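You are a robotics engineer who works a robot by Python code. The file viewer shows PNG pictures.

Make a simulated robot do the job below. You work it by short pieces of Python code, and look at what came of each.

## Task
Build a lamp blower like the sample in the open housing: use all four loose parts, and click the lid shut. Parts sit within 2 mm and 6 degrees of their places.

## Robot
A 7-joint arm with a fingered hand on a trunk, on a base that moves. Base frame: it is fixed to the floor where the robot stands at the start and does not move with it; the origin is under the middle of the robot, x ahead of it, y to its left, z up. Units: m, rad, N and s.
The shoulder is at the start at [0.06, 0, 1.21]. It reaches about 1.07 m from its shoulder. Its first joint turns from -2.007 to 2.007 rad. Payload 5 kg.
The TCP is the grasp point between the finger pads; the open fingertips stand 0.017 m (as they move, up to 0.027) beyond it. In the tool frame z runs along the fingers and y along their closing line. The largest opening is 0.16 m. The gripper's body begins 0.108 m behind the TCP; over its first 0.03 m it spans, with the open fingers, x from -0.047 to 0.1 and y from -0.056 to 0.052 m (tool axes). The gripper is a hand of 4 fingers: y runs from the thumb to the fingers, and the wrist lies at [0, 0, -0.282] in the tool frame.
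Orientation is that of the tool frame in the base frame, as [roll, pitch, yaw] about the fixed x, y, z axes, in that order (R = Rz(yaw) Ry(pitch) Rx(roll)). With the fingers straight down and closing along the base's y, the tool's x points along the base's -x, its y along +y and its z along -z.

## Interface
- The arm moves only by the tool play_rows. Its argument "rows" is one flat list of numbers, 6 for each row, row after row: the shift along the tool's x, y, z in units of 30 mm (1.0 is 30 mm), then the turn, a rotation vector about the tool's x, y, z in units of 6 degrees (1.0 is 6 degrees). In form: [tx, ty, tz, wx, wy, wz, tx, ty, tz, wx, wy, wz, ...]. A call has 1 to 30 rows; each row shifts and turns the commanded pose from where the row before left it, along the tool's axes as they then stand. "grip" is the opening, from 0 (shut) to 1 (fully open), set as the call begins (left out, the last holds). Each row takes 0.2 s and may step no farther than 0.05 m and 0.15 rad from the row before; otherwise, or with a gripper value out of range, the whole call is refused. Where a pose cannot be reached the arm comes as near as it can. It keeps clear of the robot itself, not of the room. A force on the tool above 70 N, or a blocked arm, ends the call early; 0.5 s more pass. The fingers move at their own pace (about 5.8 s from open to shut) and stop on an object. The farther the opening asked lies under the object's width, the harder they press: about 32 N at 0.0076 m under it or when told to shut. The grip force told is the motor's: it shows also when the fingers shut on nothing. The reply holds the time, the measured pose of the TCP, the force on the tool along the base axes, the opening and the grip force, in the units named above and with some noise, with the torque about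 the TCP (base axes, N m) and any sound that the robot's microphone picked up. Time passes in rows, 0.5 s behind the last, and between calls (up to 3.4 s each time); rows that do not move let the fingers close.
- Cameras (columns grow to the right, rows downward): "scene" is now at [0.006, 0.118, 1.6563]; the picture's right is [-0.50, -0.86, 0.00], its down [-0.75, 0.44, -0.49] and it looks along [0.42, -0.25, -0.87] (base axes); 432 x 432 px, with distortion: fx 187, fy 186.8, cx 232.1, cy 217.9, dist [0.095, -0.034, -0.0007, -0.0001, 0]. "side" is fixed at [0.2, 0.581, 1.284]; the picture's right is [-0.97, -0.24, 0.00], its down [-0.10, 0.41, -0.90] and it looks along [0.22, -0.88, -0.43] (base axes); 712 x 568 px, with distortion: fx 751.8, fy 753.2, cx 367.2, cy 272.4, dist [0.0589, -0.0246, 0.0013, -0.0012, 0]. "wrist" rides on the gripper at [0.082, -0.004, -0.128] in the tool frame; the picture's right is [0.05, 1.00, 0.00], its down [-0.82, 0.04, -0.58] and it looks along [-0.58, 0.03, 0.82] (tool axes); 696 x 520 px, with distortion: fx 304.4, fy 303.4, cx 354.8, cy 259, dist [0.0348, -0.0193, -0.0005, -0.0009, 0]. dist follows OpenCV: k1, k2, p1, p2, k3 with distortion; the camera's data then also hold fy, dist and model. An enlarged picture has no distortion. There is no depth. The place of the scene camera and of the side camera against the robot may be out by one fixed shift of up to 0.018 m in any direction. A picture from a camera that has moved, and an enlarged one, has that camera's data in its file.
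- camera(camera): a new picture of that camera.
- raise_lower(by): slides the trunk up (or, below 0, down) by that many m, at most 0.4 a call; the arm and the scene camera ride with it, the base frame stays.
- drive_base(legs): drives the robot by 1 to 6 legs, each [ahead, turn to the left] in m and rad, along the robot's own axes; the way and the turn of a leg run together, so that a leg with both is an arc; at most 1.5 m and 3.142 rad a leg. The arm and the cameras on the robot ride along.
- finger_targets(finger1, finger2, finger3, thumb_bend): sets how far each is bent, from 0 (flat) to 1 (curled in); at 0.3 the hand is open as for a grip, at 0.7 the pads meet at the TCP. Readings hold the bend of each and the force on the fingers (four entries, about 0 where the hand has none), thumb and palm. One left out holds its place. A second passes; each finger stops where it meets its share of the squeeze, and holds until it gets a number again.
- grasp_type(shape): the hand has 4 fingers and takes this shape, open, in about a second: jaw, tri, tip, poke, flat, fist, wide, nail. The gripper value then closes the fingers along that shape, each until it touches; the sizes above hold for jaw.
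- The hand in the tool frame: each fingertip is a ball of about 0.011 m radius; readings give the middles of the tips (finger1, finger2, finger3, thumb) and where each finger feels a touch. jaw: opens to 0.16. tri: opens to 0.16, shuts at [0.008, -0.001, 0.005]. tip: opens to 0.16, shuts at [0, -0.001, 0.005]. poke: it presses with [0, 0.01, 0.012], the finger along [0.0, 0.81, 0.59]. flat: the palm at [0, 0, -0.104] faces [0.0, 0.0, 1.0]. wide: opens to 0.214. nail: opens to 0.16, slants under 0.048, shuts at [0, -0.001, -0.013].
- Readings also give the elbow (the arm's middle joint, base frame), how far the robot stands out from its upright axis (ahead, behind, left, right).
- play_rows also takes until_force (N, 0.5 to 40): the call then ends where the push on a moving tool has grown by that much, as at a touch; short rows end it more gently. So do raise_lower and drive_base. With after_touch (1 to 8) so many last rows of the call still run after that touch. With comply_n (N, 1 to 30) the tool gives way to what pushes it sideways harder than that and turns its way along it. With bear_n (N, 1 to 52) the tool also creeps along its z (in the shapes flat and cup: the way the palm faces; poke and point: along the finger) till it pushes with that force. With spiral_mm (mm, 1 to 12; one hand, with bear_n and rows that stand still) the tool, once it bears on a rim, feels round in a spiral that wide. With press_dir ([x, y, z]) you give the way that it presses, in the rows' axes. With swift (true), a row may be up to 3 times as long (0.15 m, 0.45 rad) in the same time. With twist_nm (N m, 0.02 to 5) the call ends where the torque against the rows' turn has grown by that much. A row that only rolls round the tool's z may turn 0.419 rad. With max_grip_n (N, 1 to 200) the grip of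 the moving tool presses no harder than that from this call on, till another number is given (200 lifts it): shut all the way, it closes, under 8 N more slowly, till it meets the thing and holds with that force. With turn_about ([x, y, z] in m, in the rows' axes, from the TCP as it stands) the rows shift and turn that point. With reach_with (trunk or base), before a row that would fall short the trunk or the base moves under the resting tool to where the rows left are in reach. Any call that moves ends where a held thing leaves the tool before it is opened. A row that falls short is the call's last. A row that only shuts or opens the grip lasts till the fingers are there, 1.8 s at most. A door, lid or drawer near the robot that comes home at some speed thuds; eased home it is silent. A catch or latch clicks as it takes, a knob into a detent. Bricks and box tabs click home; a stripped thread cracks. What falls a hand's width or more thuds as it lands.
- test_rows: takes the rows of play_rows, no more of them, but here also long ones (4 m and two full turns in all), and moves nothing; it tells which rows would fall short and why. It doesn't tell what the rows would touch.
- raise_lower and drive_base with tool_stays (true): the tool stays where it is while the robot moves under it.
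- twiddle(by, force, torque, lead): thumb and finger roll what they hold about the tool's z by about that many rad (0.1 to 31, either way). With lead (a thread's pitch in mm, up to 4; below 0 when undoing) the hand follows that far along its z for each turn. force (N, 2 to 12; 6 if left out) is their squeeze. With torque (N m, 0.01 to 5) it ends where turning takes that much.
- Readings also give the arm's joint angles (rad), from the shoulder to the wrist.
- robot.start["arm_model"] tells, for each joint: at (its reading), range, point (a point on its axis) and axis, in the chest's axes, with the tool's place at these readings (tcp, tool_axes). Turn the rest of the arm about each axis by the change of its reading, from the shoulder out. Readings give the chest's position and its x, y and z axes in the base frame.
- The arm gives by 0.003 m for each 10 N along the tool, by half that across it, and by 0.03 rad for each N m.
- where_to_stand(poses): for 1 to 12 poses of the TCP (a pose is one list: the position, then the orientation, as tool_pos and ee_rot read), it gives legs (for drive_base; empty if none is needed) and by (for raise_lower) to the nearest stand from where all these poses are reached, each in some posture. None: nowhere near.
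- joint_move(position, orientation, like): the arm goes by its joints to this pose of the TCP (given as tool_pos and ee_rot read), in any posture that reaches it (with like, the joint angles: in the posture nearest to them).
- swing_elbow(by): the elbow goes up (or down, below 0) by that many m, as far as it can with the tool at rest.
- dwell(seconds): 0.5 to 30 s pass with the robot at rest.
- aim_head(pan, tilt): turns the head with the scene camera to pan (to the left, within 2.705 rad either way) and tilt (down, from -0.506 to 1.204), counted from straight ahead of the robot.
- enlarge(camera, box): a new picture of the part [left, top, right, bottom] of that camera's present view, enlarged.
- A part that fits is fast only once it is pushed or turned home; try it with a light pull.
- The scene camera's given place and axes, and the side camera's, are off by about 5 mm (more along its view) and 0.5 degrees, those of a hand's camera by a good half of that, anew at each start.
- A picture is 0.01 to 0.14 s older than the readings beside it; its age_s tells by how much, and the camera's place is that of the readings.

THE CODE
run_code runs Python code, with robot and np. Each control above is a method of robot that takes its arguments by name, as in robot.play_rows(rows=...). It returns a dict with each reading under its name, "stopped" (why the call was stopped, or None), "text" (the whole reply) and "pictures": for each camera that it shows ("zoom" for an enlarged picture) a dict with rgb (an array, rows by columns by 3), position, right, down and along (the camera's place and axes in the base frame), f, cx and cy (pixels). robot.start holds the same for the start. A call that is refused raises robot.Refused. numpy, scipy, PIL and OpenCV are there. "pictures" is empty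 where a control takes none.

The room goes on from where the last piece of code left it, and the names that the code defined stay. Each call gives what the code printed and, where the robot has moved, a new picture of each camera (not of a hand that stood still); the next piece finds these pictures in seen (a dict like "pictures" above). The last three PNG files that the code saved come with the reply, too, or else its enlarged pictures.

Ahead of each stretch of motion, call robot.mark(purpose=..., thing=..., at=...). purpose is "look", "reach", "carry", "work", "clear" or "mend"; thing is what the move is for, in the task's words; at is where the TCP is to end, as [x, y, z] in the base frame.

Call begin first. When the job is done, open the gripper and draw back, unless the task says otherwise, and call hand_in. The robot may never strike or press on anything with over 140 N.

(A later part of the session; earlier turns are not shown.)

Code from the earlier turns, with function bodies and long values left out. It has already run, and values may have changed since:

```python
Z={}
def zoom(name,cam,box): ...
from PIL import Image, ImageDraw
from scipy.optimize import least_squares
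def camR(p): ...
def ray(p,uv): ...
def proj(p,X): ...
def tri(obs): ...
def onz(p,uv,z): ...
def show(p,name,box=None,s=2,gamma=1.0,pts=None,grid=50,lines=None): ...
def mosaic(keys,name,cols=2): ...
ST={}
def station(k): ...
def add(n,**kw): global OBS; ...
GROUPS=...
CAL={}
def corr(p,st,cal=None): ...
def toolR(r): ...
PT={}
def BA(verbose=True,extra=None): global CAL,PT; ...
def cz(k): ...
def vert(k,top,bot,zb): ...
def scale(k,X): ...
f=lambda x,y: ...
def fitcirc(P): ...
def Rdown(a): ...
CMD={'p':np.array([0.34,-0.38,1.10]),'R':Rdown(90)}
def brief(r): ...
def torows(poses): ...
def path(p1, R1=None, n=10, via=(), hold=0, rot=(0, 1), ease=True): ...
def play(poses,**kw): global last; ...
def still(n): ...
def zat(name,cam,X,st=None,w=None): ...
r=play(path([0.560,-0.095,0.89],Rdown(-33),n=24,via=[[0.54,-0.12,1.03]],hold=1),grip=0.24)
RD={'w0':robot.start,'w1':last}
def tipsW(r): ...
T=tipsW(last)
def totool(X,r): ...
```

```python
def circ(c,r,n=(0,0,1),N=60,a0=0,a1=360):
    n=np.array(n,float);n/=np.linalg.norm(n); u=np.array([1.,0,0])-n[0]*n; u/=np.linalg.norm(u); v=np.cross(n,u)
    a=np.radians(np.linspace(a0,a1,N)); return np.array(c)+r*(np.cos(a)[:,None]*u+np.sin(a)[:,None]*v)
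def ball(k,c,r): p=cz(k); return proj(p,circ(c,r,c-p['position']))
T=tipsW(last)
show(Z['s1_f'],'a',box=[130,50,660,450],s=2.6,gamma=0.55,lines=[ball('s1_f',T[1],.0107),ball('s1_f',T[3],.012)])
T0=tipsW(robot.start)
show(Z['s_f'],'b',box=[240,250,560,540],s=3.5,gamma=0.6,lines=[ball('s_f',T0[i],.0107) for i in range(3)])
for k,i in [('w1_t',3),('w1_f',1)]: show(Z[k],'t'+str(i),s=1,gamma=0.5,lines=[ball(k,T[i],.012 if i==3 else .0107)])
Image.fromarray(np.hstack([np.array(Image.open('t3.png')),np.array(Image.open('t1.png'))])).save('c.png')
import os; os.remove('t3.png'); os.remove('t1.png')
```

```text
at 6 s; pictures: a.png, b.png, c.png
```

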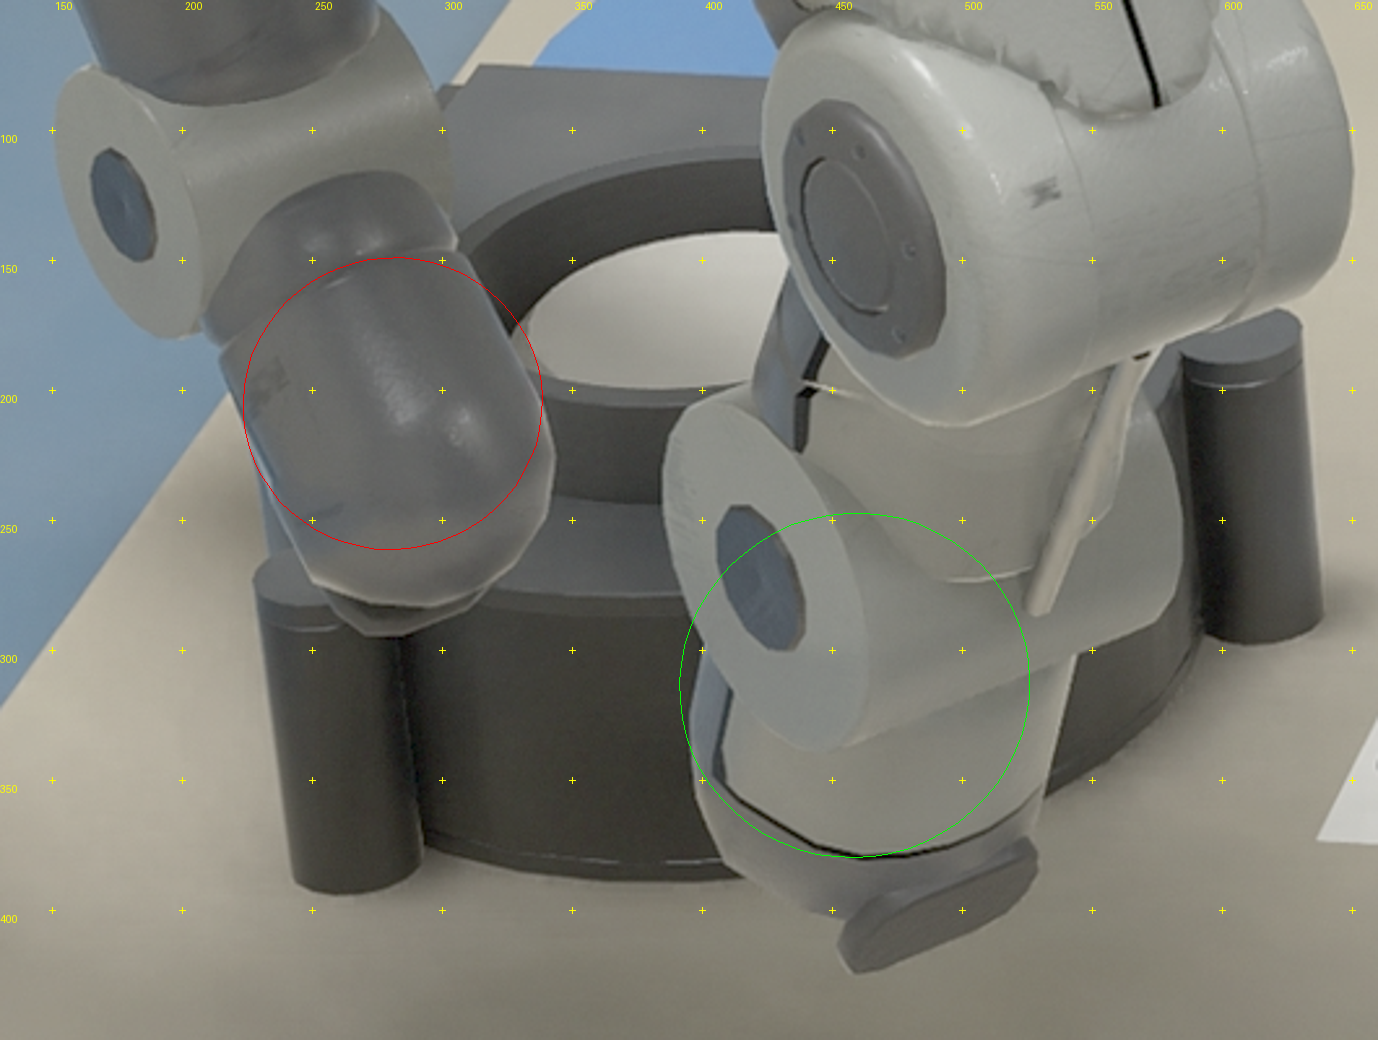

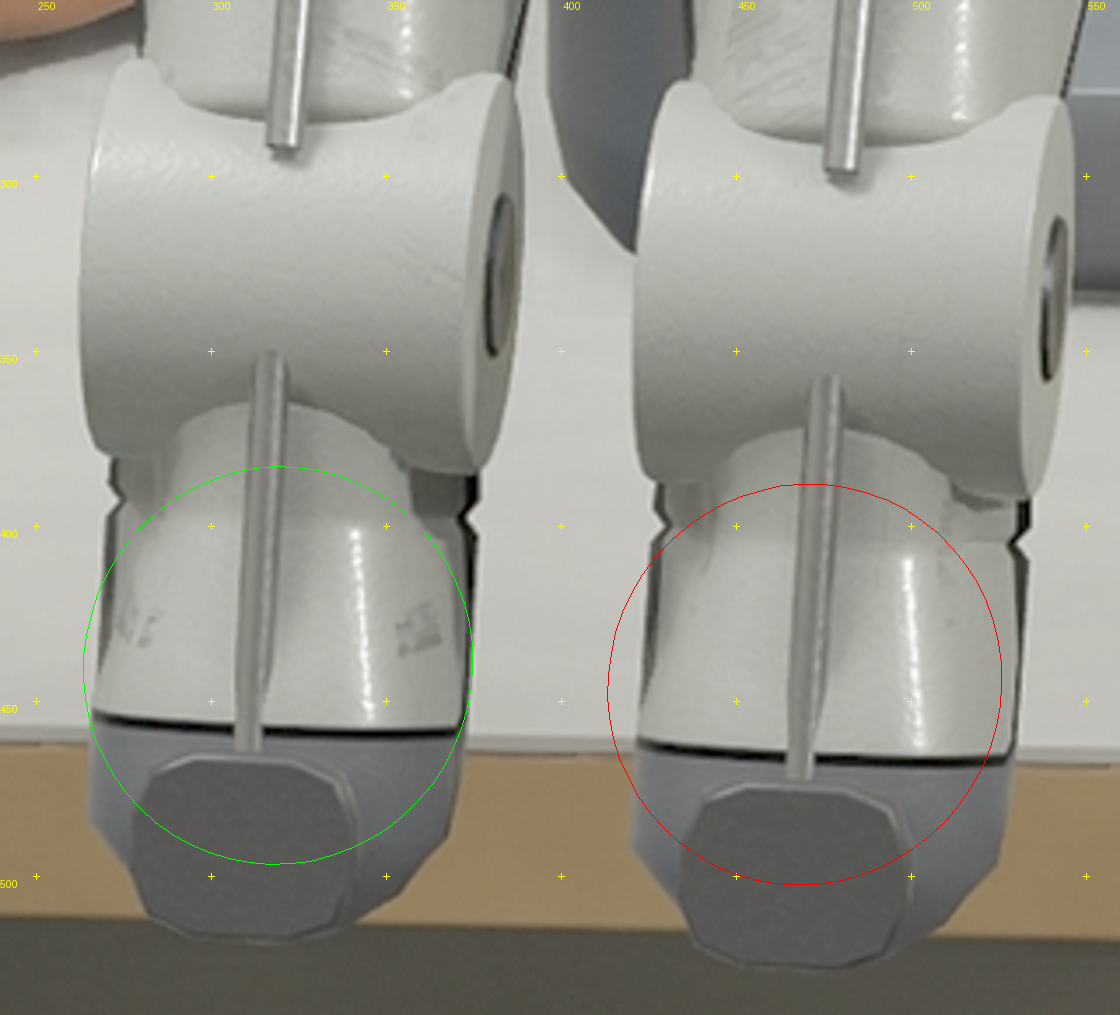

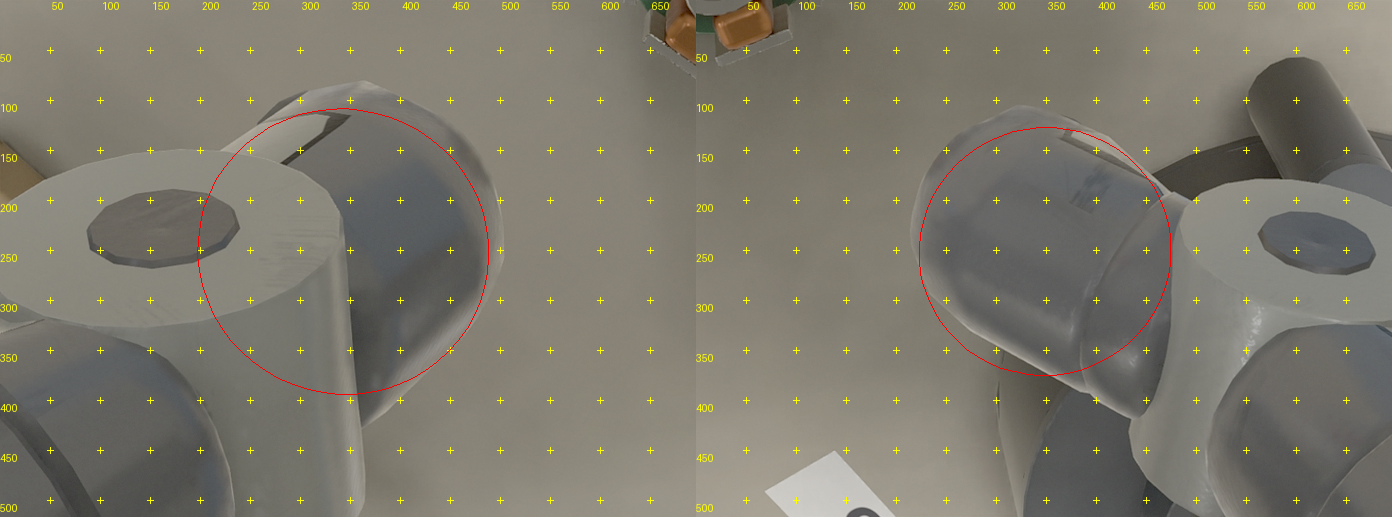

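```python
def W_(r,x): return np.array(r['tool_pos'])+toolR(r)@np.array(x)
FIX=[('s1_f',W_(RD['w1'],[0,.0300,.0064]),(287,227),3),('s1_f',W_(RD['w1'],[0,-.0323,.0043]),(463,338),3),
('s_f',W_(RD['w0'],[0,.090,.0068]),(319,461),3),('s_f',W_(RD['w0'],[0.03,.090,.0068]),(474,467),3),
('w1_t',W_(RD['w1'],[0,-.0323,.0043]),(356,226),6),('w1_f',W_(RD['w1'],[0,.0300,.0064]),(339,230),6)]
def extra(cal,P):
    return np.concatenate([(proj(corr(Z[k],station(k),cal),X)[0]-uv)/s for k,X,uv,s in FIX])
BA(False,extra); print({k:(v*1000).round(2) for k,v in CAL.items()}); print(extra(CAL,PT))
for n in ['lab1','stator','tube','bossA','bossB','imp','df1','earA','searA']: print(n,PT[n])
for o in [[(cz('w1_t'),(163,226)),(cz('s1_f'),(421,272))],[(cz('w1_f'),(621,239)),(cz('s1_f'),(176,128))]]:
    X,e=tri(o); print(totool(X,last),e)
zm=PT['lab3'][2]; c=PT['stator']
def at(c,z): return np.array([c[0],c[1],z])
def stator_lines(k,c):
    return [proj(cz(k),L) for L in [circ(c,.0047),circ(c,.0064),circ(at(c,zm),.0132),circ(at(c,zm+.0025),.0047)]]
show(Z['w1_st'],'a',box=[220,50,490,340],s=3.5,gamma=0.45,lines=stator_lines('w1_st',c))
show(Z['s_st'],'b',box=[160,370,330,515],s=6,gamma=0.6,lines=stator_lines('s_st',c))
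```

```text
{'he': array([ 0.89,  2.52, -2.24, -4.32,  0.  ,  1.23]), 'f_side': array([-1.8]), 'f_scene': array([-0.62]), 'f_w': array([1.35]), 'scene': array([-7.08,  2.49, 10.57, -1.86,  4.45, -1.28]), 'side': array([ 2.18, -3.96, 11.82,  4.16, -3.5 ,  2.64]), 'w0': array([ 0.09,  0.03, -0.06, -0.16, -0.14,  0.45]), 'w1': array([ 0.02,  0.08,  0.09, -0.13, -0.14, -0.52])}
[-1.2026 -0.0626  0.2945 -0.8983 -0.1264 -0.0597 -0.1602  0.6431 -0.6323  0.583   0.0524 -0.9672]
lab1 [ 0.5484 -0.2362  0.8265]
stator [ 0.5627 -0.0928  0.8381]
tube [ 0.4307 -0.0862  0.844 ]
bossA [ 0.3926 -0.1019  0.8501]
bossB [ 0.4467 -0.0479  0.8501]
imp [0.4368 0.1081 0.8519]
df1 [ 0.4077 -0.0022  0.8477]
earA [ 0.4127 -0.2599  0.8362]
searA [ 0.5578 -0.2007  0.852 ]
[ 0.0126 -0.0413 -0.0173] [0. 0.]
[ 0.0107  0.0473 -0.0121] [0. 0.]
at 6 s; pictures: a.png, b.png
```

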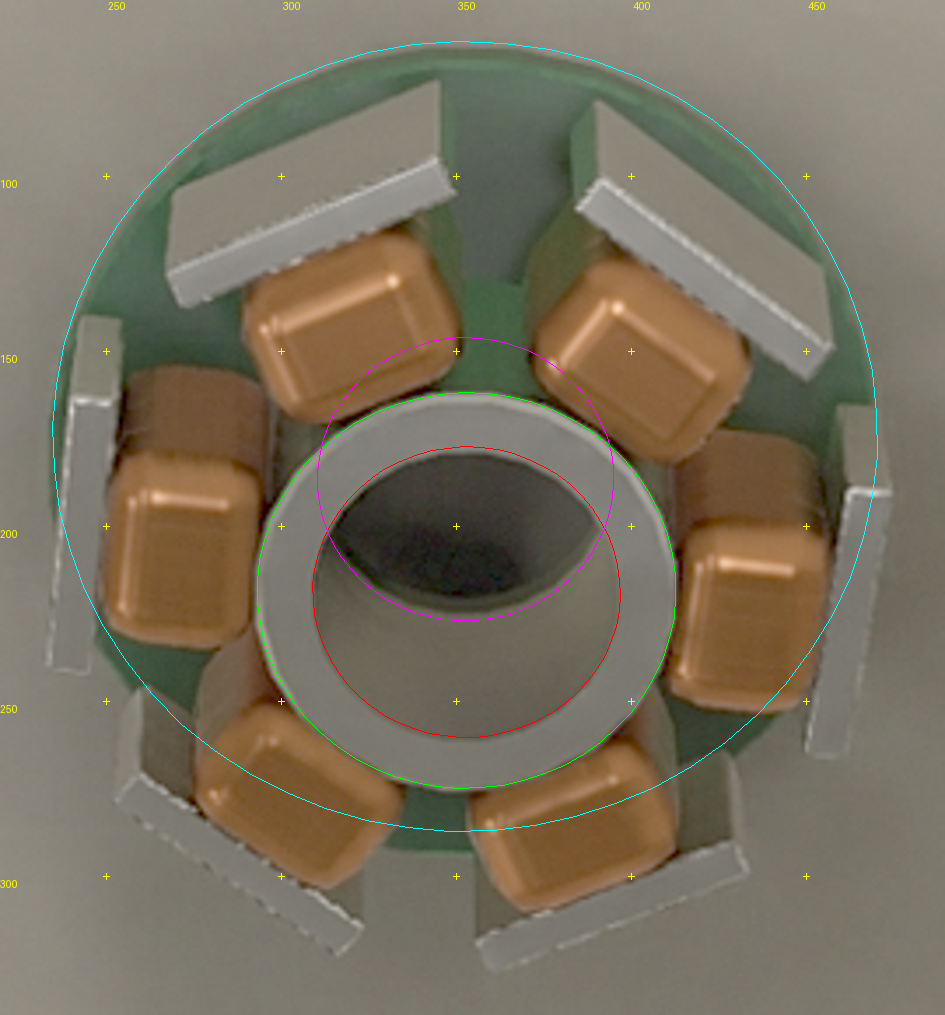

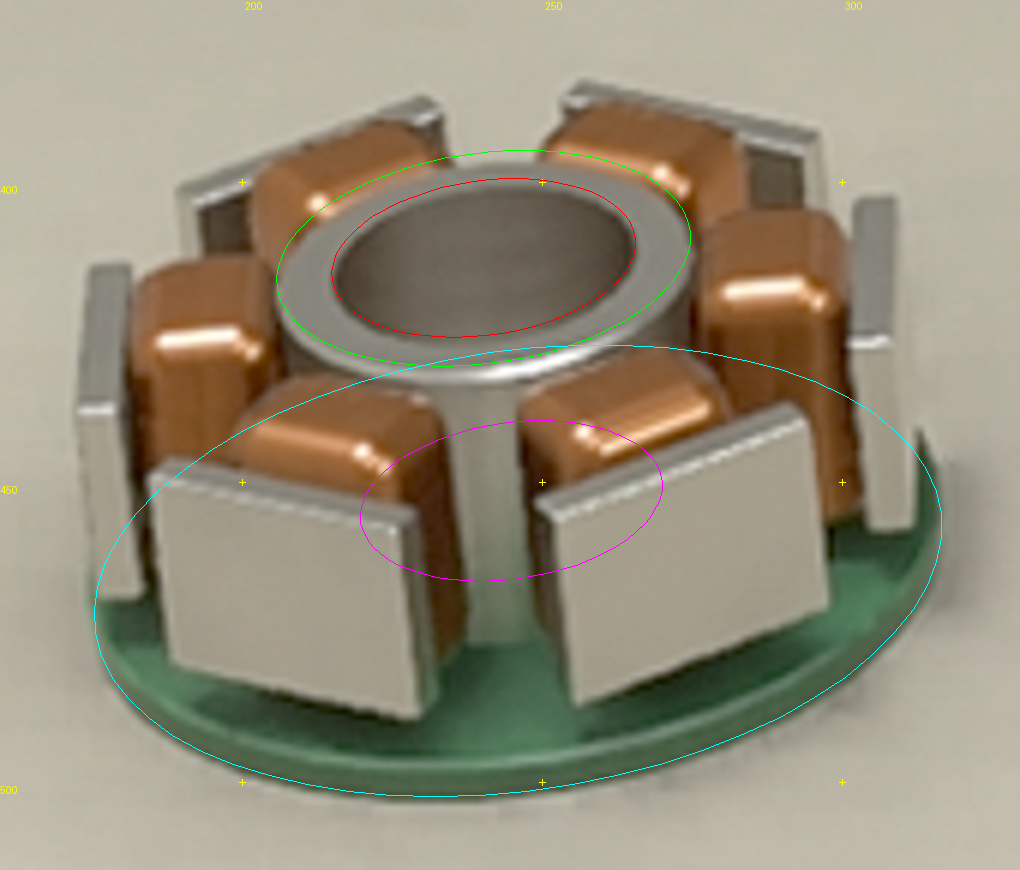

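```python
from scipy.ndimage import map_coordinates, gaussian_filter
_IM={}
def fim(k):
    if k not in _IM or _IM[k][0] is not Z[k]['rgb']:
        _IM[k]=(Z[k]['rgb'],gaussian_filter(Z[k]['rgb'].astype(float),(0.6,0.6,0)))
    return _IM[k][1]
def edges(k,uv,w,pol=0,thr=2.0):
    im=fim(k); t=np.gradient(uv,axis=0); t/=np.linalg.norm(t,axis=1)[:,None]+1e-12; n=np.c_[t[:,1],-t[:,0]]
    s=np.arange(-w-1,w+1.01,.5); prof=0
    for o in(-1,0,1):
        P=uv[:,None]+o*t[:,None]+s[None,:,None]*n[:,None]
        prof=prof+np.stack([map_coordinates(im[...,c],[P[...,1],P[...,0]],order=1,mode='nearest') for c in range(3)],-1)/3
    g=(prof[:,2:]-prof[:,:-2]); m=np.linalg.norm(g,axis=-1)/1.73; ss=s[1:-1]
    if pol: m=m*(g.sum(-1)*pol>0)
    i=(m*np.exp(-.5*(ss/(1.2*w))**2))[:,1:-1].argmax(1)+1; r=np.arange(len(uv)); a,b,c=m[r,i-1],m[r,i],m[r,i+1]
    d=ss[i]+.5*np.clip(.5*(a-c)/np.minimum(a-2*b+c,-1e-6),-1,1)
    ok=(b>thr)&(np.abs(d)<w-.2)&(uv[:,0]>2)&(uv[:,1]>2)&(uv[:,0]<im.shape[1]-3)&(uv[:,1]<im.shape[0]-3)
    return uv+d[:,None]*n,n,ok
def efit(model,x0,ws=(5,3,2),prior=None,verbose=True):
    # model(x)-> list of (key, pts3d[,polarity]); x in mm / deg
    x=np.array(x0,float); cams={}
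    def pr(k,X):
        if k not in cams: cams[k]=cz(k)
        return proj(cams[k],X)
    for w in ws:
        E=[edges(m[0],pr(m[0],m[1]),w,m[2] if len(m)>2 else 0) for m in model(x)]
        def parts(y): return [(((pr(m[0],m[1])-e)*n).sum(1))[ok] for m,(e,n,ok) in zip(model(y),E)]
        def res(y):
            out=parts(y)
            if prior is not None: out.append((y-np.array(x0))/np.array(prior))
            return np.concatenate(out)
        s=least_squares(res,x,loss='cauchy',f_scale=max(.5,w/4),diff_step=None); x=s.x
    if verbose: print(x.round(2),'n/med',[(len(p),round(float(np.median(np.abs(p))),2) if len(p) else None) for p in parts(x)])
    return x
def overlay(model,x,k,name,pad=25,size=900,gamma=.6):
    L=[proj(cz(k),m[1]) for m in model(x) if m[0]==k]; A=np.vstack(L); H,W=Z[k]['rgb'].shape[:2]
    box=[max(0,A[:,0].min()-pad),max(0,A[:,1].min()-pad),min(W,A[:,0].max()+pad),min(H,A[:,1].max()+pad)]
    show(Z[k],name,box=box,s=size/max(box[2]-box[0],box[3]-box[1]),gamma=gamma,lines=L)
def cfit(k,c,rs,ws=(5,3,2),arcs=None,name=None):
    # concentric level circles in one picture; returns pixel of the centre
    arcs=arcs or [(0,360)]*len(rs)
    m=lambda x:[(k,circ([x[0]/1e3,x[1]/1e3,c[2]],x[2+i]/1e3,a0=arcs[i][0],a1=arcs[i][1])) for i in range(len(rs))]
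    x=efit(m,[c[0]*1e3,c[1]*1e3]+list(rs),ws)
    if name: overlay(m,x,k,name,size=500)
    return proj(cz(k),[x[0]/1e3,x[1]/1e3,c[2]])[0]
for n,ks,rs in [('stator',['s_s','s_st','w1_st'],[4.6,6.4]),('tube',['s_h','w0b_h'],[4.3]),('bossA',['s_h','w0b_h'],[5,3.2]),('bossB',['s_h','w1_h'],[5,3.2]),('earA',['s_l','w_l','w1_l'],[5]),('earB',['s_l','w_l'],[5]),('searA',['s_s','w_s','w1_lab'],[5]),('searB',['s_s','w_s'],[5])]:
    for k in ks:
        print(n,k,end=' '); uv=cfit(k,PT[n],rs,ws=(3.5,2.5,2)); add(n,**{k:uv})
BA(True,extra)
```

```text
stator s_s [562.47 -92.36   4.67   6.59] n/med [(57, 0.09), (57, 0.65)]
stator s_st [562.44 -92.32   4.69   6.58] n/med [(60, 0.09), (56, 0.73)]
stator w1_st [562.58 -92.83   4.68   6.44] n/med [(60, 0.28), (59, 0.34)]
tube s_h [430.84 -86.05   4.38] n/med [(57, 0.21)]
tube w0b_h [430.66 -86.2    4.29] n/med [(60, 0.23)]
bossA s_h [ 392.7  -101.76    5.14    2.98] n/med [(52, 0.26), (55, 1.02)]
bossA w0b_h [ 392.52 -101.9     5.05    3.19] n/med [(54, 0.36), (57, 0.16)]
bossB s_h [446.77 -47.82   5.16   3.04] n/med [(47, 0.3), (49, 0.71)]
bossB w1_h [446.54 -47.95   4.93   3.21] n/med [(45, 0.27), (59, 0.15)]
earA s_l [ 412.98 -260.08    5.16] n/med [(52, 0.08)]
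earA w_l [ 412.99 -259.83    5.19] n/med [(55, 0.09)]
earA w1_l [ 412.71 -259.88    5.16] n/med [(50, 0.07)]
earB s_l [ 467.17 -206.22    5.19] n/med [(49, 0.07)]
earB w_l [ 467.09 -205.89    5.17] n/med [(50, 0.06)]
searA s_s [ 558.14 -201.17    5.14] n/med [(53, 0.08)]
searA w_s [ 557.9  -200.78    5.17] n/med [(52, 0.08)]
searA w1_lab [ 557.6  -200.7     5.16] n/med [(48, 0.09)]
searB s_s [ 612.22 -147.09    5.15] n/med [(50, 0.11)]
searB w_s [ 611.95 -146.87    5.14] n/med [(50, 0.06)]
he [ 0.94  2.46 -2.54 -4.55 -0.02  1.04] +- [0.57 0.55 0.91 1.65 1.65 1.97]
f_side [-1.85] +- [2.76]
f_scene [-0.6] +- [2.94]
f_w [2.05] +- [2.46]
scene [-6.67  3.07 10.29 -2.66  4.75 -1.29] +- [4.19 4.7  4.42 4.72 4.64 3.02]
side [ 2.02 -4.27 11.72  4.17 -3.63  2.81] +- [2.03 2.35 1.64 1.06 1.14 2.23]
w0 [ 0.1   0.04 -0.05 -0.21 -0.1   0.45] +- [0.29 0.29 0.29 1.11 1.1  1.01]
w1 [ 0.03  0.09  0.08 -0.19 -0.15 -0.52] +- [0.29 0.29 0.29 1.09 1.14 1.01]
bossA [ 0.3926 -0.1018  0.8501] [0.3 0.5 0.4] c_a:[ 1.4 -1.2] s_h:[0.3 0.2] w0b_h:[0.3 0.5]
bossB [ 0.4466 -0.0479  0.8502] [0.4 0.4 0.4] c_a:[0.4 0.2] s_h:[ 0.3 -0.2] w1_h:[ 0.1 -0.3]
df1 [ 0.4076 -0.0023  0.8478] [0.5 0.5 0.4] s_d:[-0.3  0. ] w_d:[-0.1 -0.5]
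df2 [0.4237 0.0239 0.8477] [0.5 0.5 0.4] s_d:[0. 0.] w_d:[-0.  0.]
dn1 [ 0.4445 -0.0165  0.8477] [0.5 0.5 0.4] s_d:[ 0.4 -0.1] w1_d:[ 0.1 -0.3]
dn2 [ 0.4528 -0.003   0.8476] [0.5 0.5 0.4] s_d:[-0.6 -0. ] w1_d:[-0.2  0.4]
earA [ 0.4129 -0.2598  0.8363] [0.3 0.4 0.4] c_a:[0.2 0.3] s_l:[-0.   0.2] w_l:[ 0.1 -0.2] w1_l:[ 0.3 -0. ]
earB [ 0.467  -0.206   0.8363] [0.3 0.3 0.4] c_a:[ 0.1 -0.3] s_l:[0.1 0.2] w_l:[-0.   0.1]
imp [0.4367 0.1081 0.852 ] [0.9 1.2 1.1] s_i:[-0.2 -0.1] c_b:[0.4 1. ]
lab1 [ 0.5484 -0.2362  0.8265] [0.3 0.4 0.4] s_s:[0.5 0.4] w_s:[-0.2  0.1] c_a:[-1.2 -0.3] w1_lab:[ 0.1 -0. ]
lab2 [ 0.5366 -0.2378  0.8266] [0.3 0.4 0.4] s_s:[-0.3  0.4] w_s:[-0.1 -0.8] c_a:[-0.2 -1.2] w1_lab:[0.1 0. ]
lab3 [ 0.5277 -0.1687  0.8266] [0.3 0.3 0.4] s_s:[-1.   0.5] w_s:[-0.1 -0.7] c_a:[1.1 0.1] w1_lab:[0.  0.2]
lab4 [ 0.5394 -0.1673  0.8265] [0.3 0.3 0.4] s_s:[-0.4 -0.1] w_s:[-0.5  0.2] c_a:[0.4 1.7] w1_lab:[-0.3 -0.1]
lc1 [ 0.4941 -0.2906  0.8362] [0.4 0.4 0.4] s_l:[-0.  -0.6] w_l:[-0.2  0.1] c_a:[-0.8  0.4] w1_l:[-0.2 -0.2]
lc2 [ 0.4637 -0.2945  0.8362] [0.4 0.4 0.4] s_l:[-0.8 -0.1] w_l:[-0.3 -0.4] c_a:[ 0.1 -1.1] w1_l:[-0.6  0.2]
m1 [ 0.3947 -0.3514  0.8264] [0.5 0.4 0.4] s_m1:[ 1.  -0.2] w_m1:[0.1 1. ] c_a:[-0.3  0.4]
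m2 [ 0.6704 -0.3152  0.8264] [0.6 0.6 0.5] s_m2:[-0.1 -0.8] w_m2:[ 0.6 -0.1] c_a:[ 0.7 -0.2]
m3 [0.6065 0.1774 0.8265] [0.8 0.6 0.5] s_m3:[-0.  0.] w_m3:[-0. -0.]
m4 [0.331  0.1419 0.8264] [0.8 0.8 0.5] s_m4:[ 0.2 -0.2] c_b:[-1.8 -0.6]
sd1 [ 0.6356 -0.265   0.85  ] [0.5 0.5 0.5] s_s:[-0.2 -0.1] w_s:[-0.  -0.3]
sd2 [ 0.6199 -0.2673  0.85  ] [0.4 0.5 0.5] s_s:[0.4 0.3] w_s:[-0.   0.6]
searA [ 0.5577 -0.2007  0.8522] [0.3 0.4 0.4] s_s:[0.4 0.7] w_s:[ 0.6 -0.1] w1_lab:[0.5 0.3]
searB [ 0.612  -0.1469  0.8522] [0.4 0.4 0.5] s_s:[0.2 0.2] w_s:[-0.   0.4]
stator [ 0.5626 -0.0929  0.8378] [0.3 0.3 0.4] c_a:[-0.5  0.8] s_s:[ 0.2 -0. ] s_st:[ 0.1 -0.2] w1_st:[ 0.1 -0.1]
tube [ 0.4308 -0.0862  0.844 ] [0.4 0.4 0.4] c_a:[-0.2  0.2] s_h:[0.3 0.1] w0b_h:[-0.   0.4]
at 6 s; pictures: none, as the robot has not moved
```

```python
zm=0.8265
zt=PT['bossA'][2]
cfit('s_h',at(PT['tube'],zt),[33,35.2],ws=(6,4,3),arcs=[(20,280)]*2)
cfit('w0b_h',at(PT['tube'],zt),[33,35.2],ws=(6,4,3),arcs=[(130,280)]*2)
f=lambda x,y:(220+x/3.5-.36,50+y/3.5-.36); g=lambda x,y:(160+x/6-.42,370+y/6-.42)
print(tri([(cz('w1_st'),f(165,273)),(cz('s_st'),g(805,418))]),tri([(cz('w1_st'),f(440,156)),(cz('s_st'),g(556,517))]))
S=np.array([onz(cz('w1_st'),f(*uv),zm+.0103) for uv in [(70,398),(46,668),(890,492),(848,758)]]); d=S[2:].mean(0)-S[:2].mean(0); print(S.mean(0),np.linalg.norm(d),np.degrees(np.arctan2(d[1],d[0])))
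def off(): return CMD['p']-np.array(last['tool_pos'])
R=Rdown(-36); tgt=at(PT['stator'],0.8463)+0.0006*R[:,1]
robot.mark(purpose='reach',thing='stator (loose part)',at=tgt.tolist())
r=play(path(tgt+off(),R,n=14,via=[at(tgt+off(),0.87)],rot=(0,.6)),until_force=2.5)
print(r['text'])
```

```text
[430.88 -86.32  34.1   36.64] n/med [(60, 0.31), (57, 0.32)]
[430.66 -86.16  34.09  34.09] n/med [(60, 0.32), (60, 0.32)]
(array([ 0.5543, -0.0849,  0.8345]), array([0.0062, 0.0062])) (array([ 0.5633, -0.0868,  0.8292]), array([0.0051, 0.0051]))
[ 0.5626 -0.0928  0.8368] 0.025117251570783435 -36.78927258174911
t 9.2 stopped None pos [0.5638, -0.0926, 0.8464] az -35.80 z [-0.0034  0.0049 -1.    ] F [-0.1, -1.1, 0.1] T [0.03, 0.02, -0.01] gap 0.039 ff 0.2 [0.1, 0.1, 0.2, 0.0, 0.0, 0.0]
t: 9.2
tool_pos: [0.5638, -0.0926, 0.8464]
ee_rot: [-3.136, -0.002, 0.946]
contact_force: [-0.1, -1.1, 0.1]
ft_torque: [0.03, 0.02, -0.01]
finger_gap: 0.039
finger_force: 0.2
shape: tip
bend: [0.02, 0.6, 0.02, 0.6]
finger forces: [0.1, 0.1, 0.2, 0.0, 0.0, 0.0]
fingertips: [[0.0301, 0.1237, -0.0148], [0.0, 0.0297, 0.0064], [-0.0297, 0.1245, -0.0151], [0.0005, -0.0325, 0.0043]]
joint angles: [0.365, 0.784, 0.222, 1.895, -0.473, 0.578, 0.56]
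elbow: [0.3427, -0.0967, 1.4548]
joints allow a turn about the tool's z of: [3.84, -4.014]
trunk travel left (down, up): [-0.819, 0.171]
robot x, y, heading: [0.0004, -0.0017, 0.002]
stands out: [0.701, 0.302, 0.345, 0.345]
chest position: [-0.0001, -0.0007, 1.2084]
chest axes: [[1.0, 0.0, 0.0], [0.0, 1.0, 0.0], [0.0, 0.0, 1.0]]
head pan, tilt: [-0.527, 1.059]
at 9 s; pictures: scene, wrist, side
```

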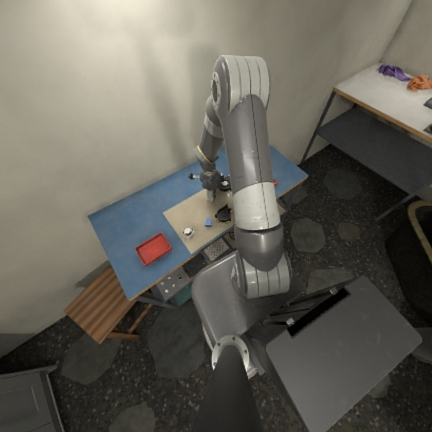

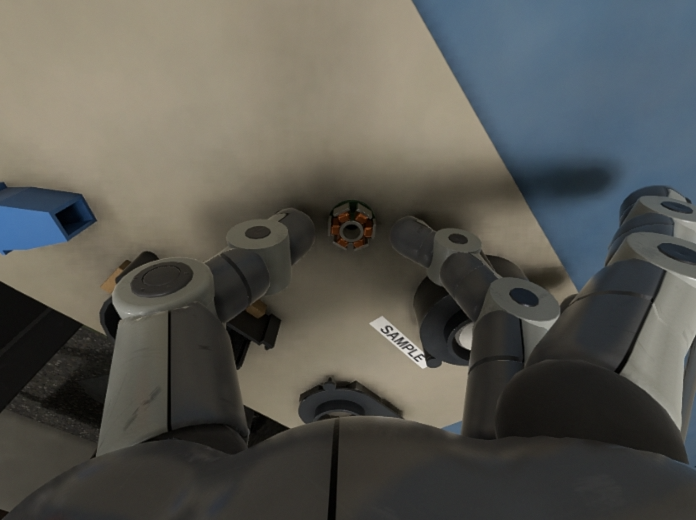

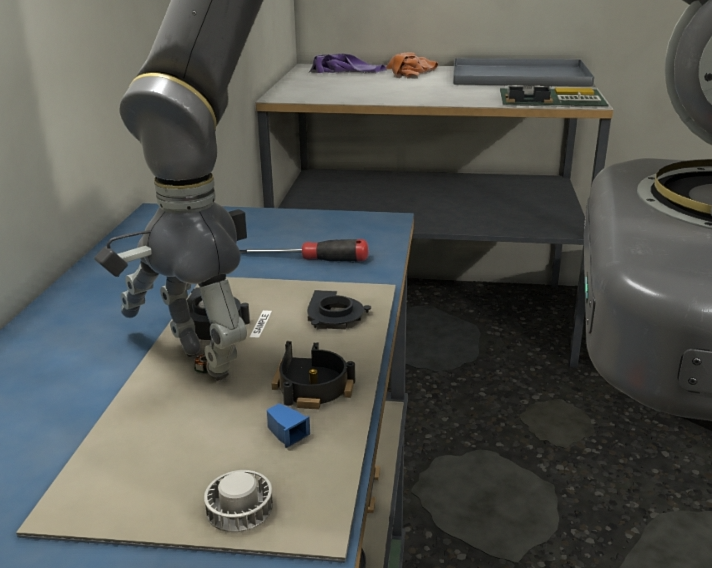

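```python
RD['w2']=last
zat('w2_st','wrist',PT['stator'],'w2'); zat('w2_lab','wrist',(PT['lab1']+PT['lab3'])/2,'w2'); zat('s2_f','side',PT['stator'])
uv=cfit('w2_st',PT['stator'],[4.68,6.44],ws=(8,4,2)); add('stator',w2_st=uv)
print(totool(PT['stator'],last), totool(onz(cz('w2_st'),uv,PT['stator'][2]),last))
mosaic(['w2_st','s2_f','w2_lab'],'a')
```

```text
[561.63 -93.17   4.71   6.48] n/med [(60, 0.28), (59, 0.59)]
[-0.0009 -0.0007  0.0086] [-0.0017 -0.0014  0.0086]
at 9 s; pictures: a.png
```

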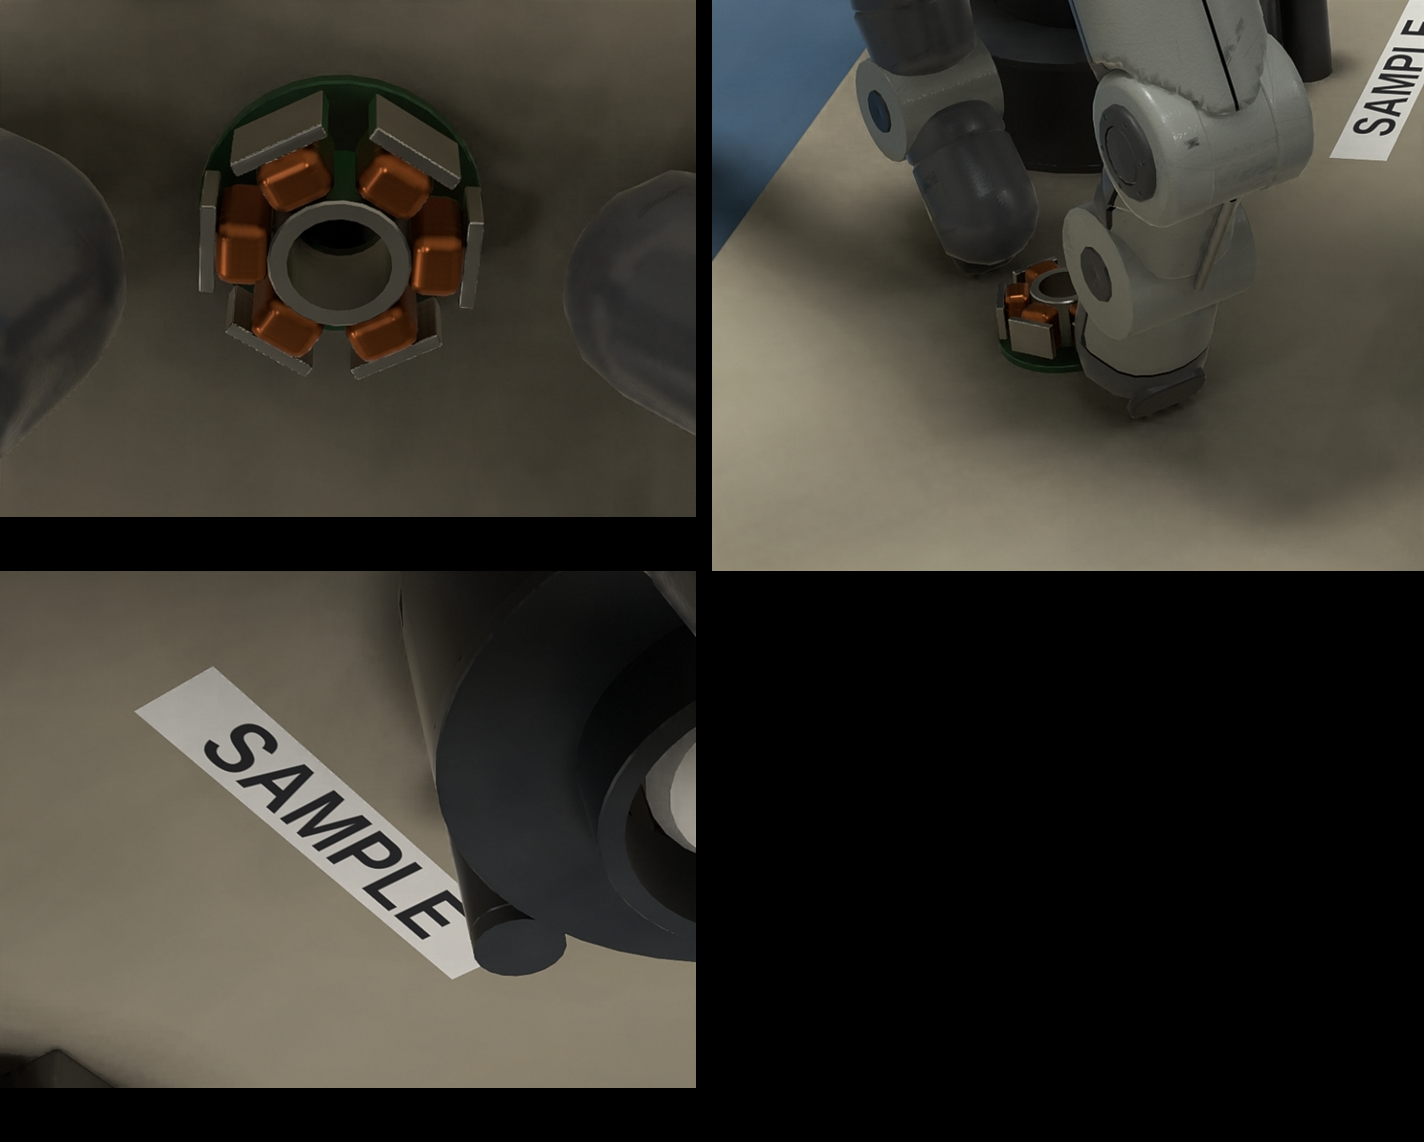

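```python
R=CMD['R']; tgt=CMD['p']-0.0013*R[:,0]-0.0004*R[:,1]-np.array([0,0,.0003])
robot.mark(purpose='reach',thing='stator (loose part)',at=tgt.tolist())
r=play(path(tgt,n=1,hold=7),grip=0.0,max_grip_n=7)
print(r['text'])
RD['w3']=last
zat('w3_st','wrist',PT['stator'],'w3'); zat('s3_f','side',PT['stator'])
mosaic(['w3_st','s3_f'],'a')
```

```text
t 11.3 stopped None pos [0.5638, -0.0943, 0.8482] az -35.51 z [ 0.0055 -0.0002 -1.    ] F [1.6, -1.8, 3.7] T [-0.16, -0.07, 0.19] gap 0.0213 ff 5.5 [0.0, 2.0, 3.5, 0.0, 3.4, 0.0]
t: 11.3
tool_pos: [0.5638, -0.0943, 0.8482]
ee_rot: [3.137, -0.003, 0.951]
contact_force: [1.6, -1.8, 3.7]
mean force: [0.6, -0.52, 1.83]
ft_torque: [-0.16, -0.07, 0.19]
finger_gap: 0.0213
finger_force: 5.5
shape: tip
bend: [0.19, 0.67, 0.08, 0.64]
finger forces: [0.0, 2.0, 3.5, 0.0, 3.4, 0.0]
fingertips: [[0.0297, 0.1055, -0.001], [0.0003, 0.0166, 0.0048], [-0.0293, 0.1173, -0.0099], [0.0001, -0.0234, 0.0033]]
touch: [-, [0.0022, 0.0101, 0.0107], [-0.034, 0.1121, -0.0044], [0.0016, -0.0143, 0.011]]
joint angles: [0.365, 0.778, 0.22, 1.902, -0.476, 0.571, 0.56]
elbow: [0.3434, -0.1002, 1.4587]
joints allow a turn about the tool's z of: [3.84, -4.014]
trunk travel left (down, up): [-0.819, 0.171]
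robot x, y, heading: [0.0004, -0.0017, 0.002]
stands out: [0.684, 0.302, 0.345, 0.345]
chest position: [-0.0002, -0.0008, 1.2085]
chest axes: [[1.0, 0.0, 0.0001], [0.0, 1.0, 0.0001], [-0.0001, -0.0001, 1.0]]
head pan, tilt: [-0.527, 1.059]
at 11 s; pictures: scene, wrist, side, a.png
```

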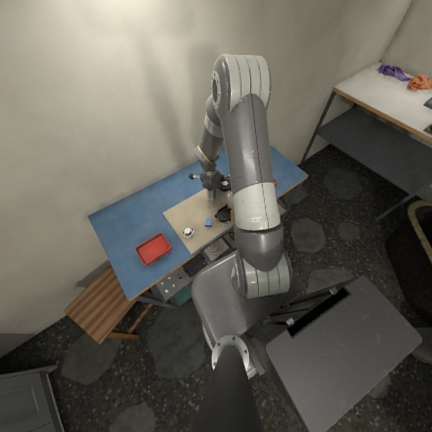

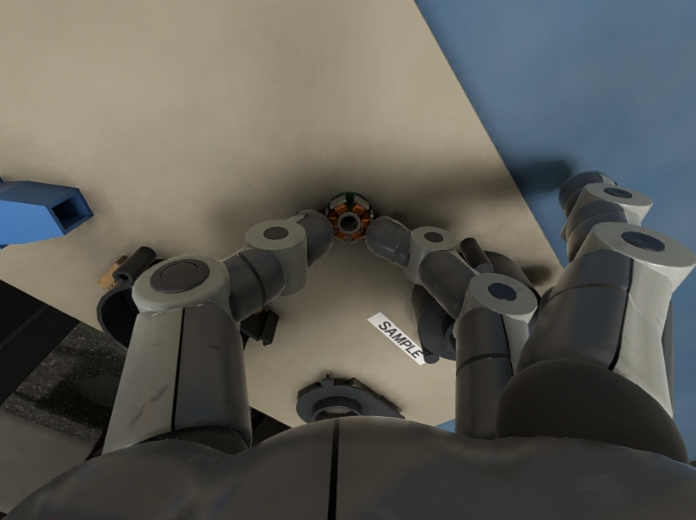

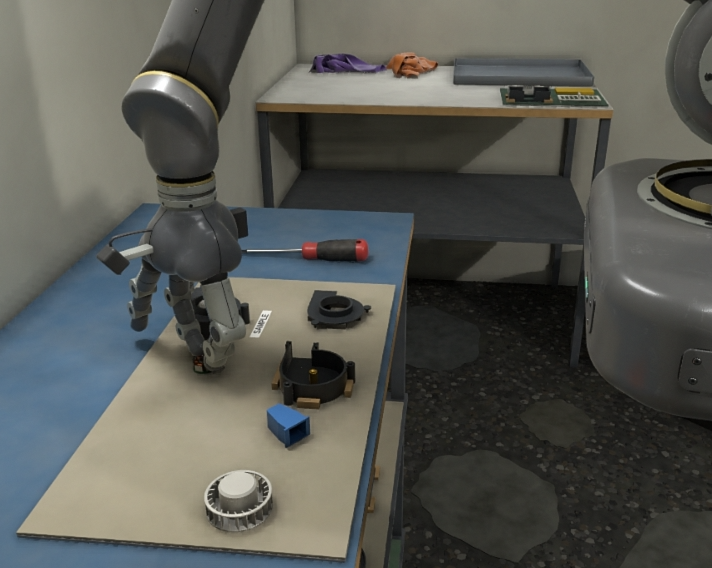

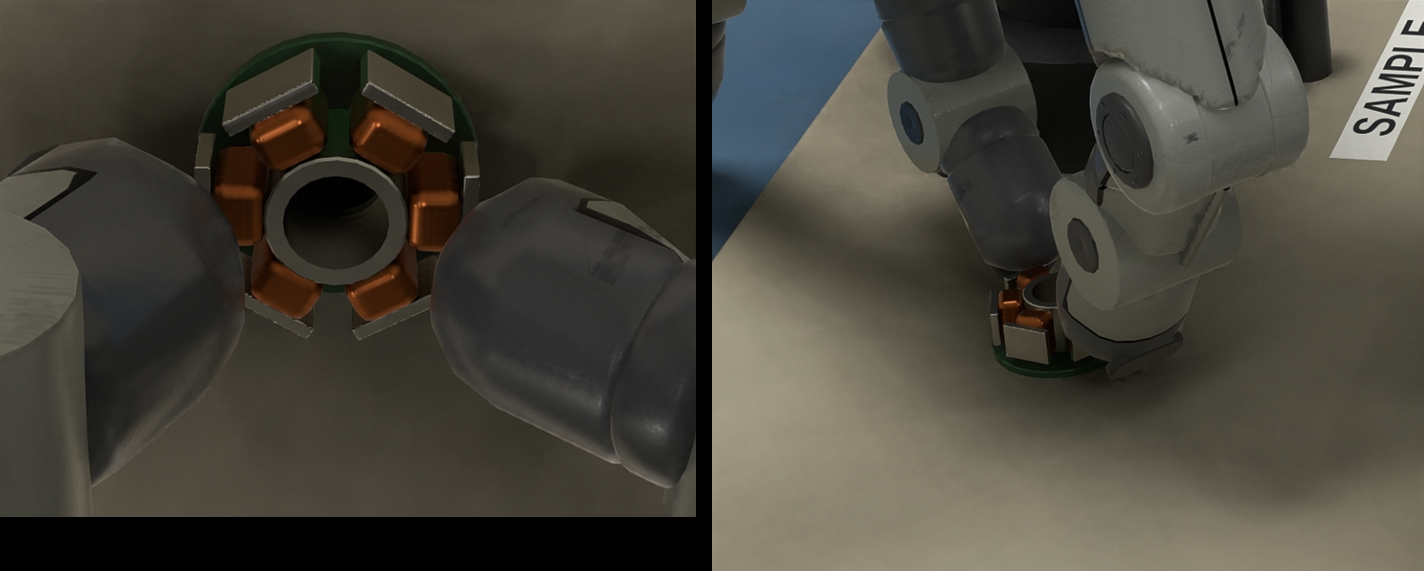

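```python
r=robot.dwell(seconds=0.5); last=r; print(r['text'])
zat('s3_s','side',(PT['searA']+PT['searB'])/2)
print(PT['searA']); cfit('s3_s',PT['searA'],[5.15],name='a')
```

```text
t: 11.8
tool_pos: [0.5638, -0.0942, 0.8483]
ee_rot: [3.137, -0.001, 0.951]
contact_force: [1.0, -1.0, 5.4]
mean force: [1.55, -1.39, 3.96]
ft_torque: [-0.18, -0.14, 0.21]
finger_gap: 0.0214
finger_force: 5.1
shape: tip
bend: [0.18, 0.68, 0.08, 0.64]
finger forces: [0.1, 2.3, 3.5, 0.1, 3.3, 0.1]
fingertips: [[0.0292, 0.1068, -0.0013], [0.0003, 0.0166, 0.0048], [-0.0293, 0.1173, -0.0099], [-0.0004, -0.0216, 0.0026]]
touch: [-, [0.0015, 0.0099, 0.0114], [-0.035, 0.1123, -0.0034], [0.0015, -0.0152, 0.0109]]
joint angles: [0.363, 0.777, 0.218, 1.902, -0.476, 0.569, 0.56]
elbow: [0.3398, -0.0977, 1.4585]
trunk travel left (down, up): [-0.819, 0.171]
robot x, y, heading: [0.0004, -0.0017, 0.002]
stands out: [0.685, 0.302, 0.345, 0.345]
chest position: [-0.0003, -0.0007, 1.2085]
chest axes: [[1.0, 0.0, 0.0001], [0.0, 1.0, 0.0], [-0.0001, 0.0, 1.0]]
head pan, tilt: [-0.527, 1.059]
[ 0.5577 -0.2007  0.8522]
[ 558.02 -201.08    5.16] n/med [(51, 0.06)]
at 12 s; pictures: scene, wrist, side, a.png
```

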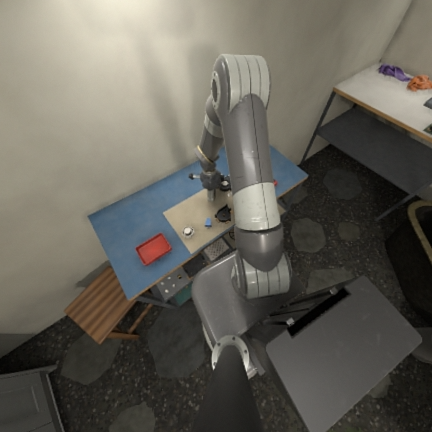

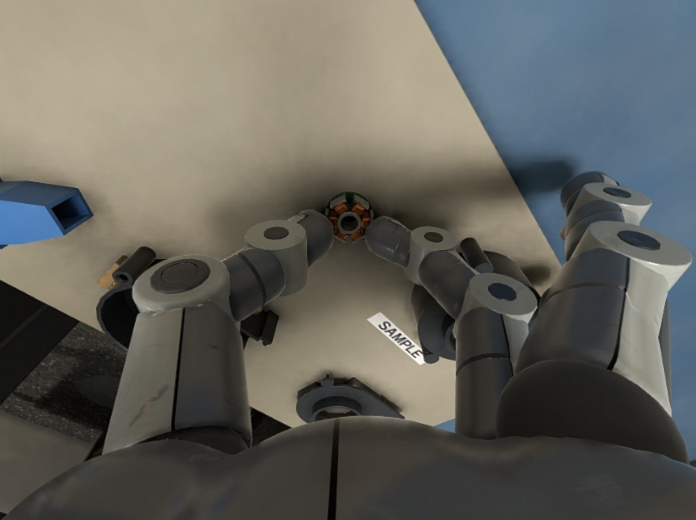

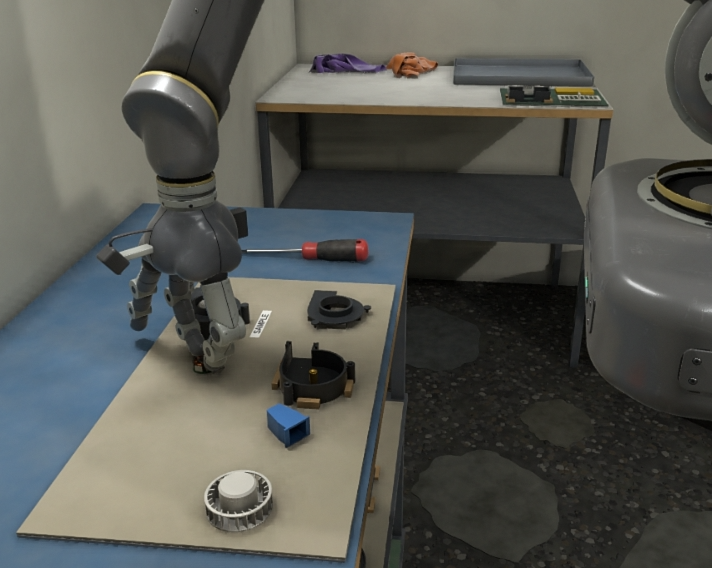

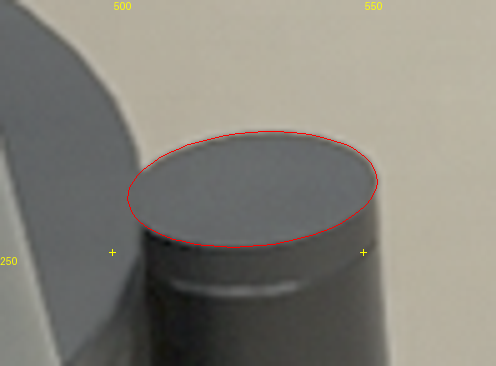

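```python
tgt=CMD['p']-np.array([0,0,.0006])
robot.mark(purpose='mend',thing='stator (loose part)',at=tgt.tolist())
r=play(still(2)+path(tgt,n=1,hold=1),grip=0.19)
print(r['text'])
```

```text
t 13.8 stopped None pos [0.5631, -0.0932, 0.8443] az -36.03 z [-0.0027  0.0007 -1.    ] F [-0.4, -0.4, 1.0] T [0.01, -0.02, -0.01] gap 0.03 ff 0.1 [0.1, 0.2, 0.0, 0.0, 0.0, 0.1]
t: 13.8
tool_pos: [0.5631, -0.0932, 0.8443]
ee_rot: [-3.139, 0.001, 0.942]
contact_force: [-0.4, -0.4, 1.0]
ft_torque: [0.01, -0.02, -0.01]
finger_gap: 0.03
finger_force: 0.1
shape: tip
bend: [0.01, 0.62, 0.01, 0.62]
finger forces: [0.1, 0.2, 0.0, 0.0, 0.0, 0.1]
fingertips: [[0.0294, 0.1253, -0.0154], [0.0006, 0.0257, 0.0069], [-0.0297, 0.125, -0.0146], [0.0001, -0.0267, 0.0044]]
joint angles: [0.365, 0.785, 0.218, 1.897, -0.473, 0.576, 0.56]
elbow: [0.3431, -0.0972, 1.4548]
joints allow a turn about the tool's z of: [3.84, -4.014]
trunk travel left (down, up): [-0.818, 0.172]
robot x, y, heading: [0.0004, -0.0017, 0.002]
stands out: [0.7, 0.302, 0.345, 0.345]
chest position: [0.0, -0.0008, 1.2084]
chest axes: [[1.0, 0.0, -0.0002], [0.0, 1.0, 0.0001], [0.0002, -0.0001, 1.0]]
head pan, tilt: [-0.527, 1.059]
at 14 s; pictures: scene, wrist, side
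```

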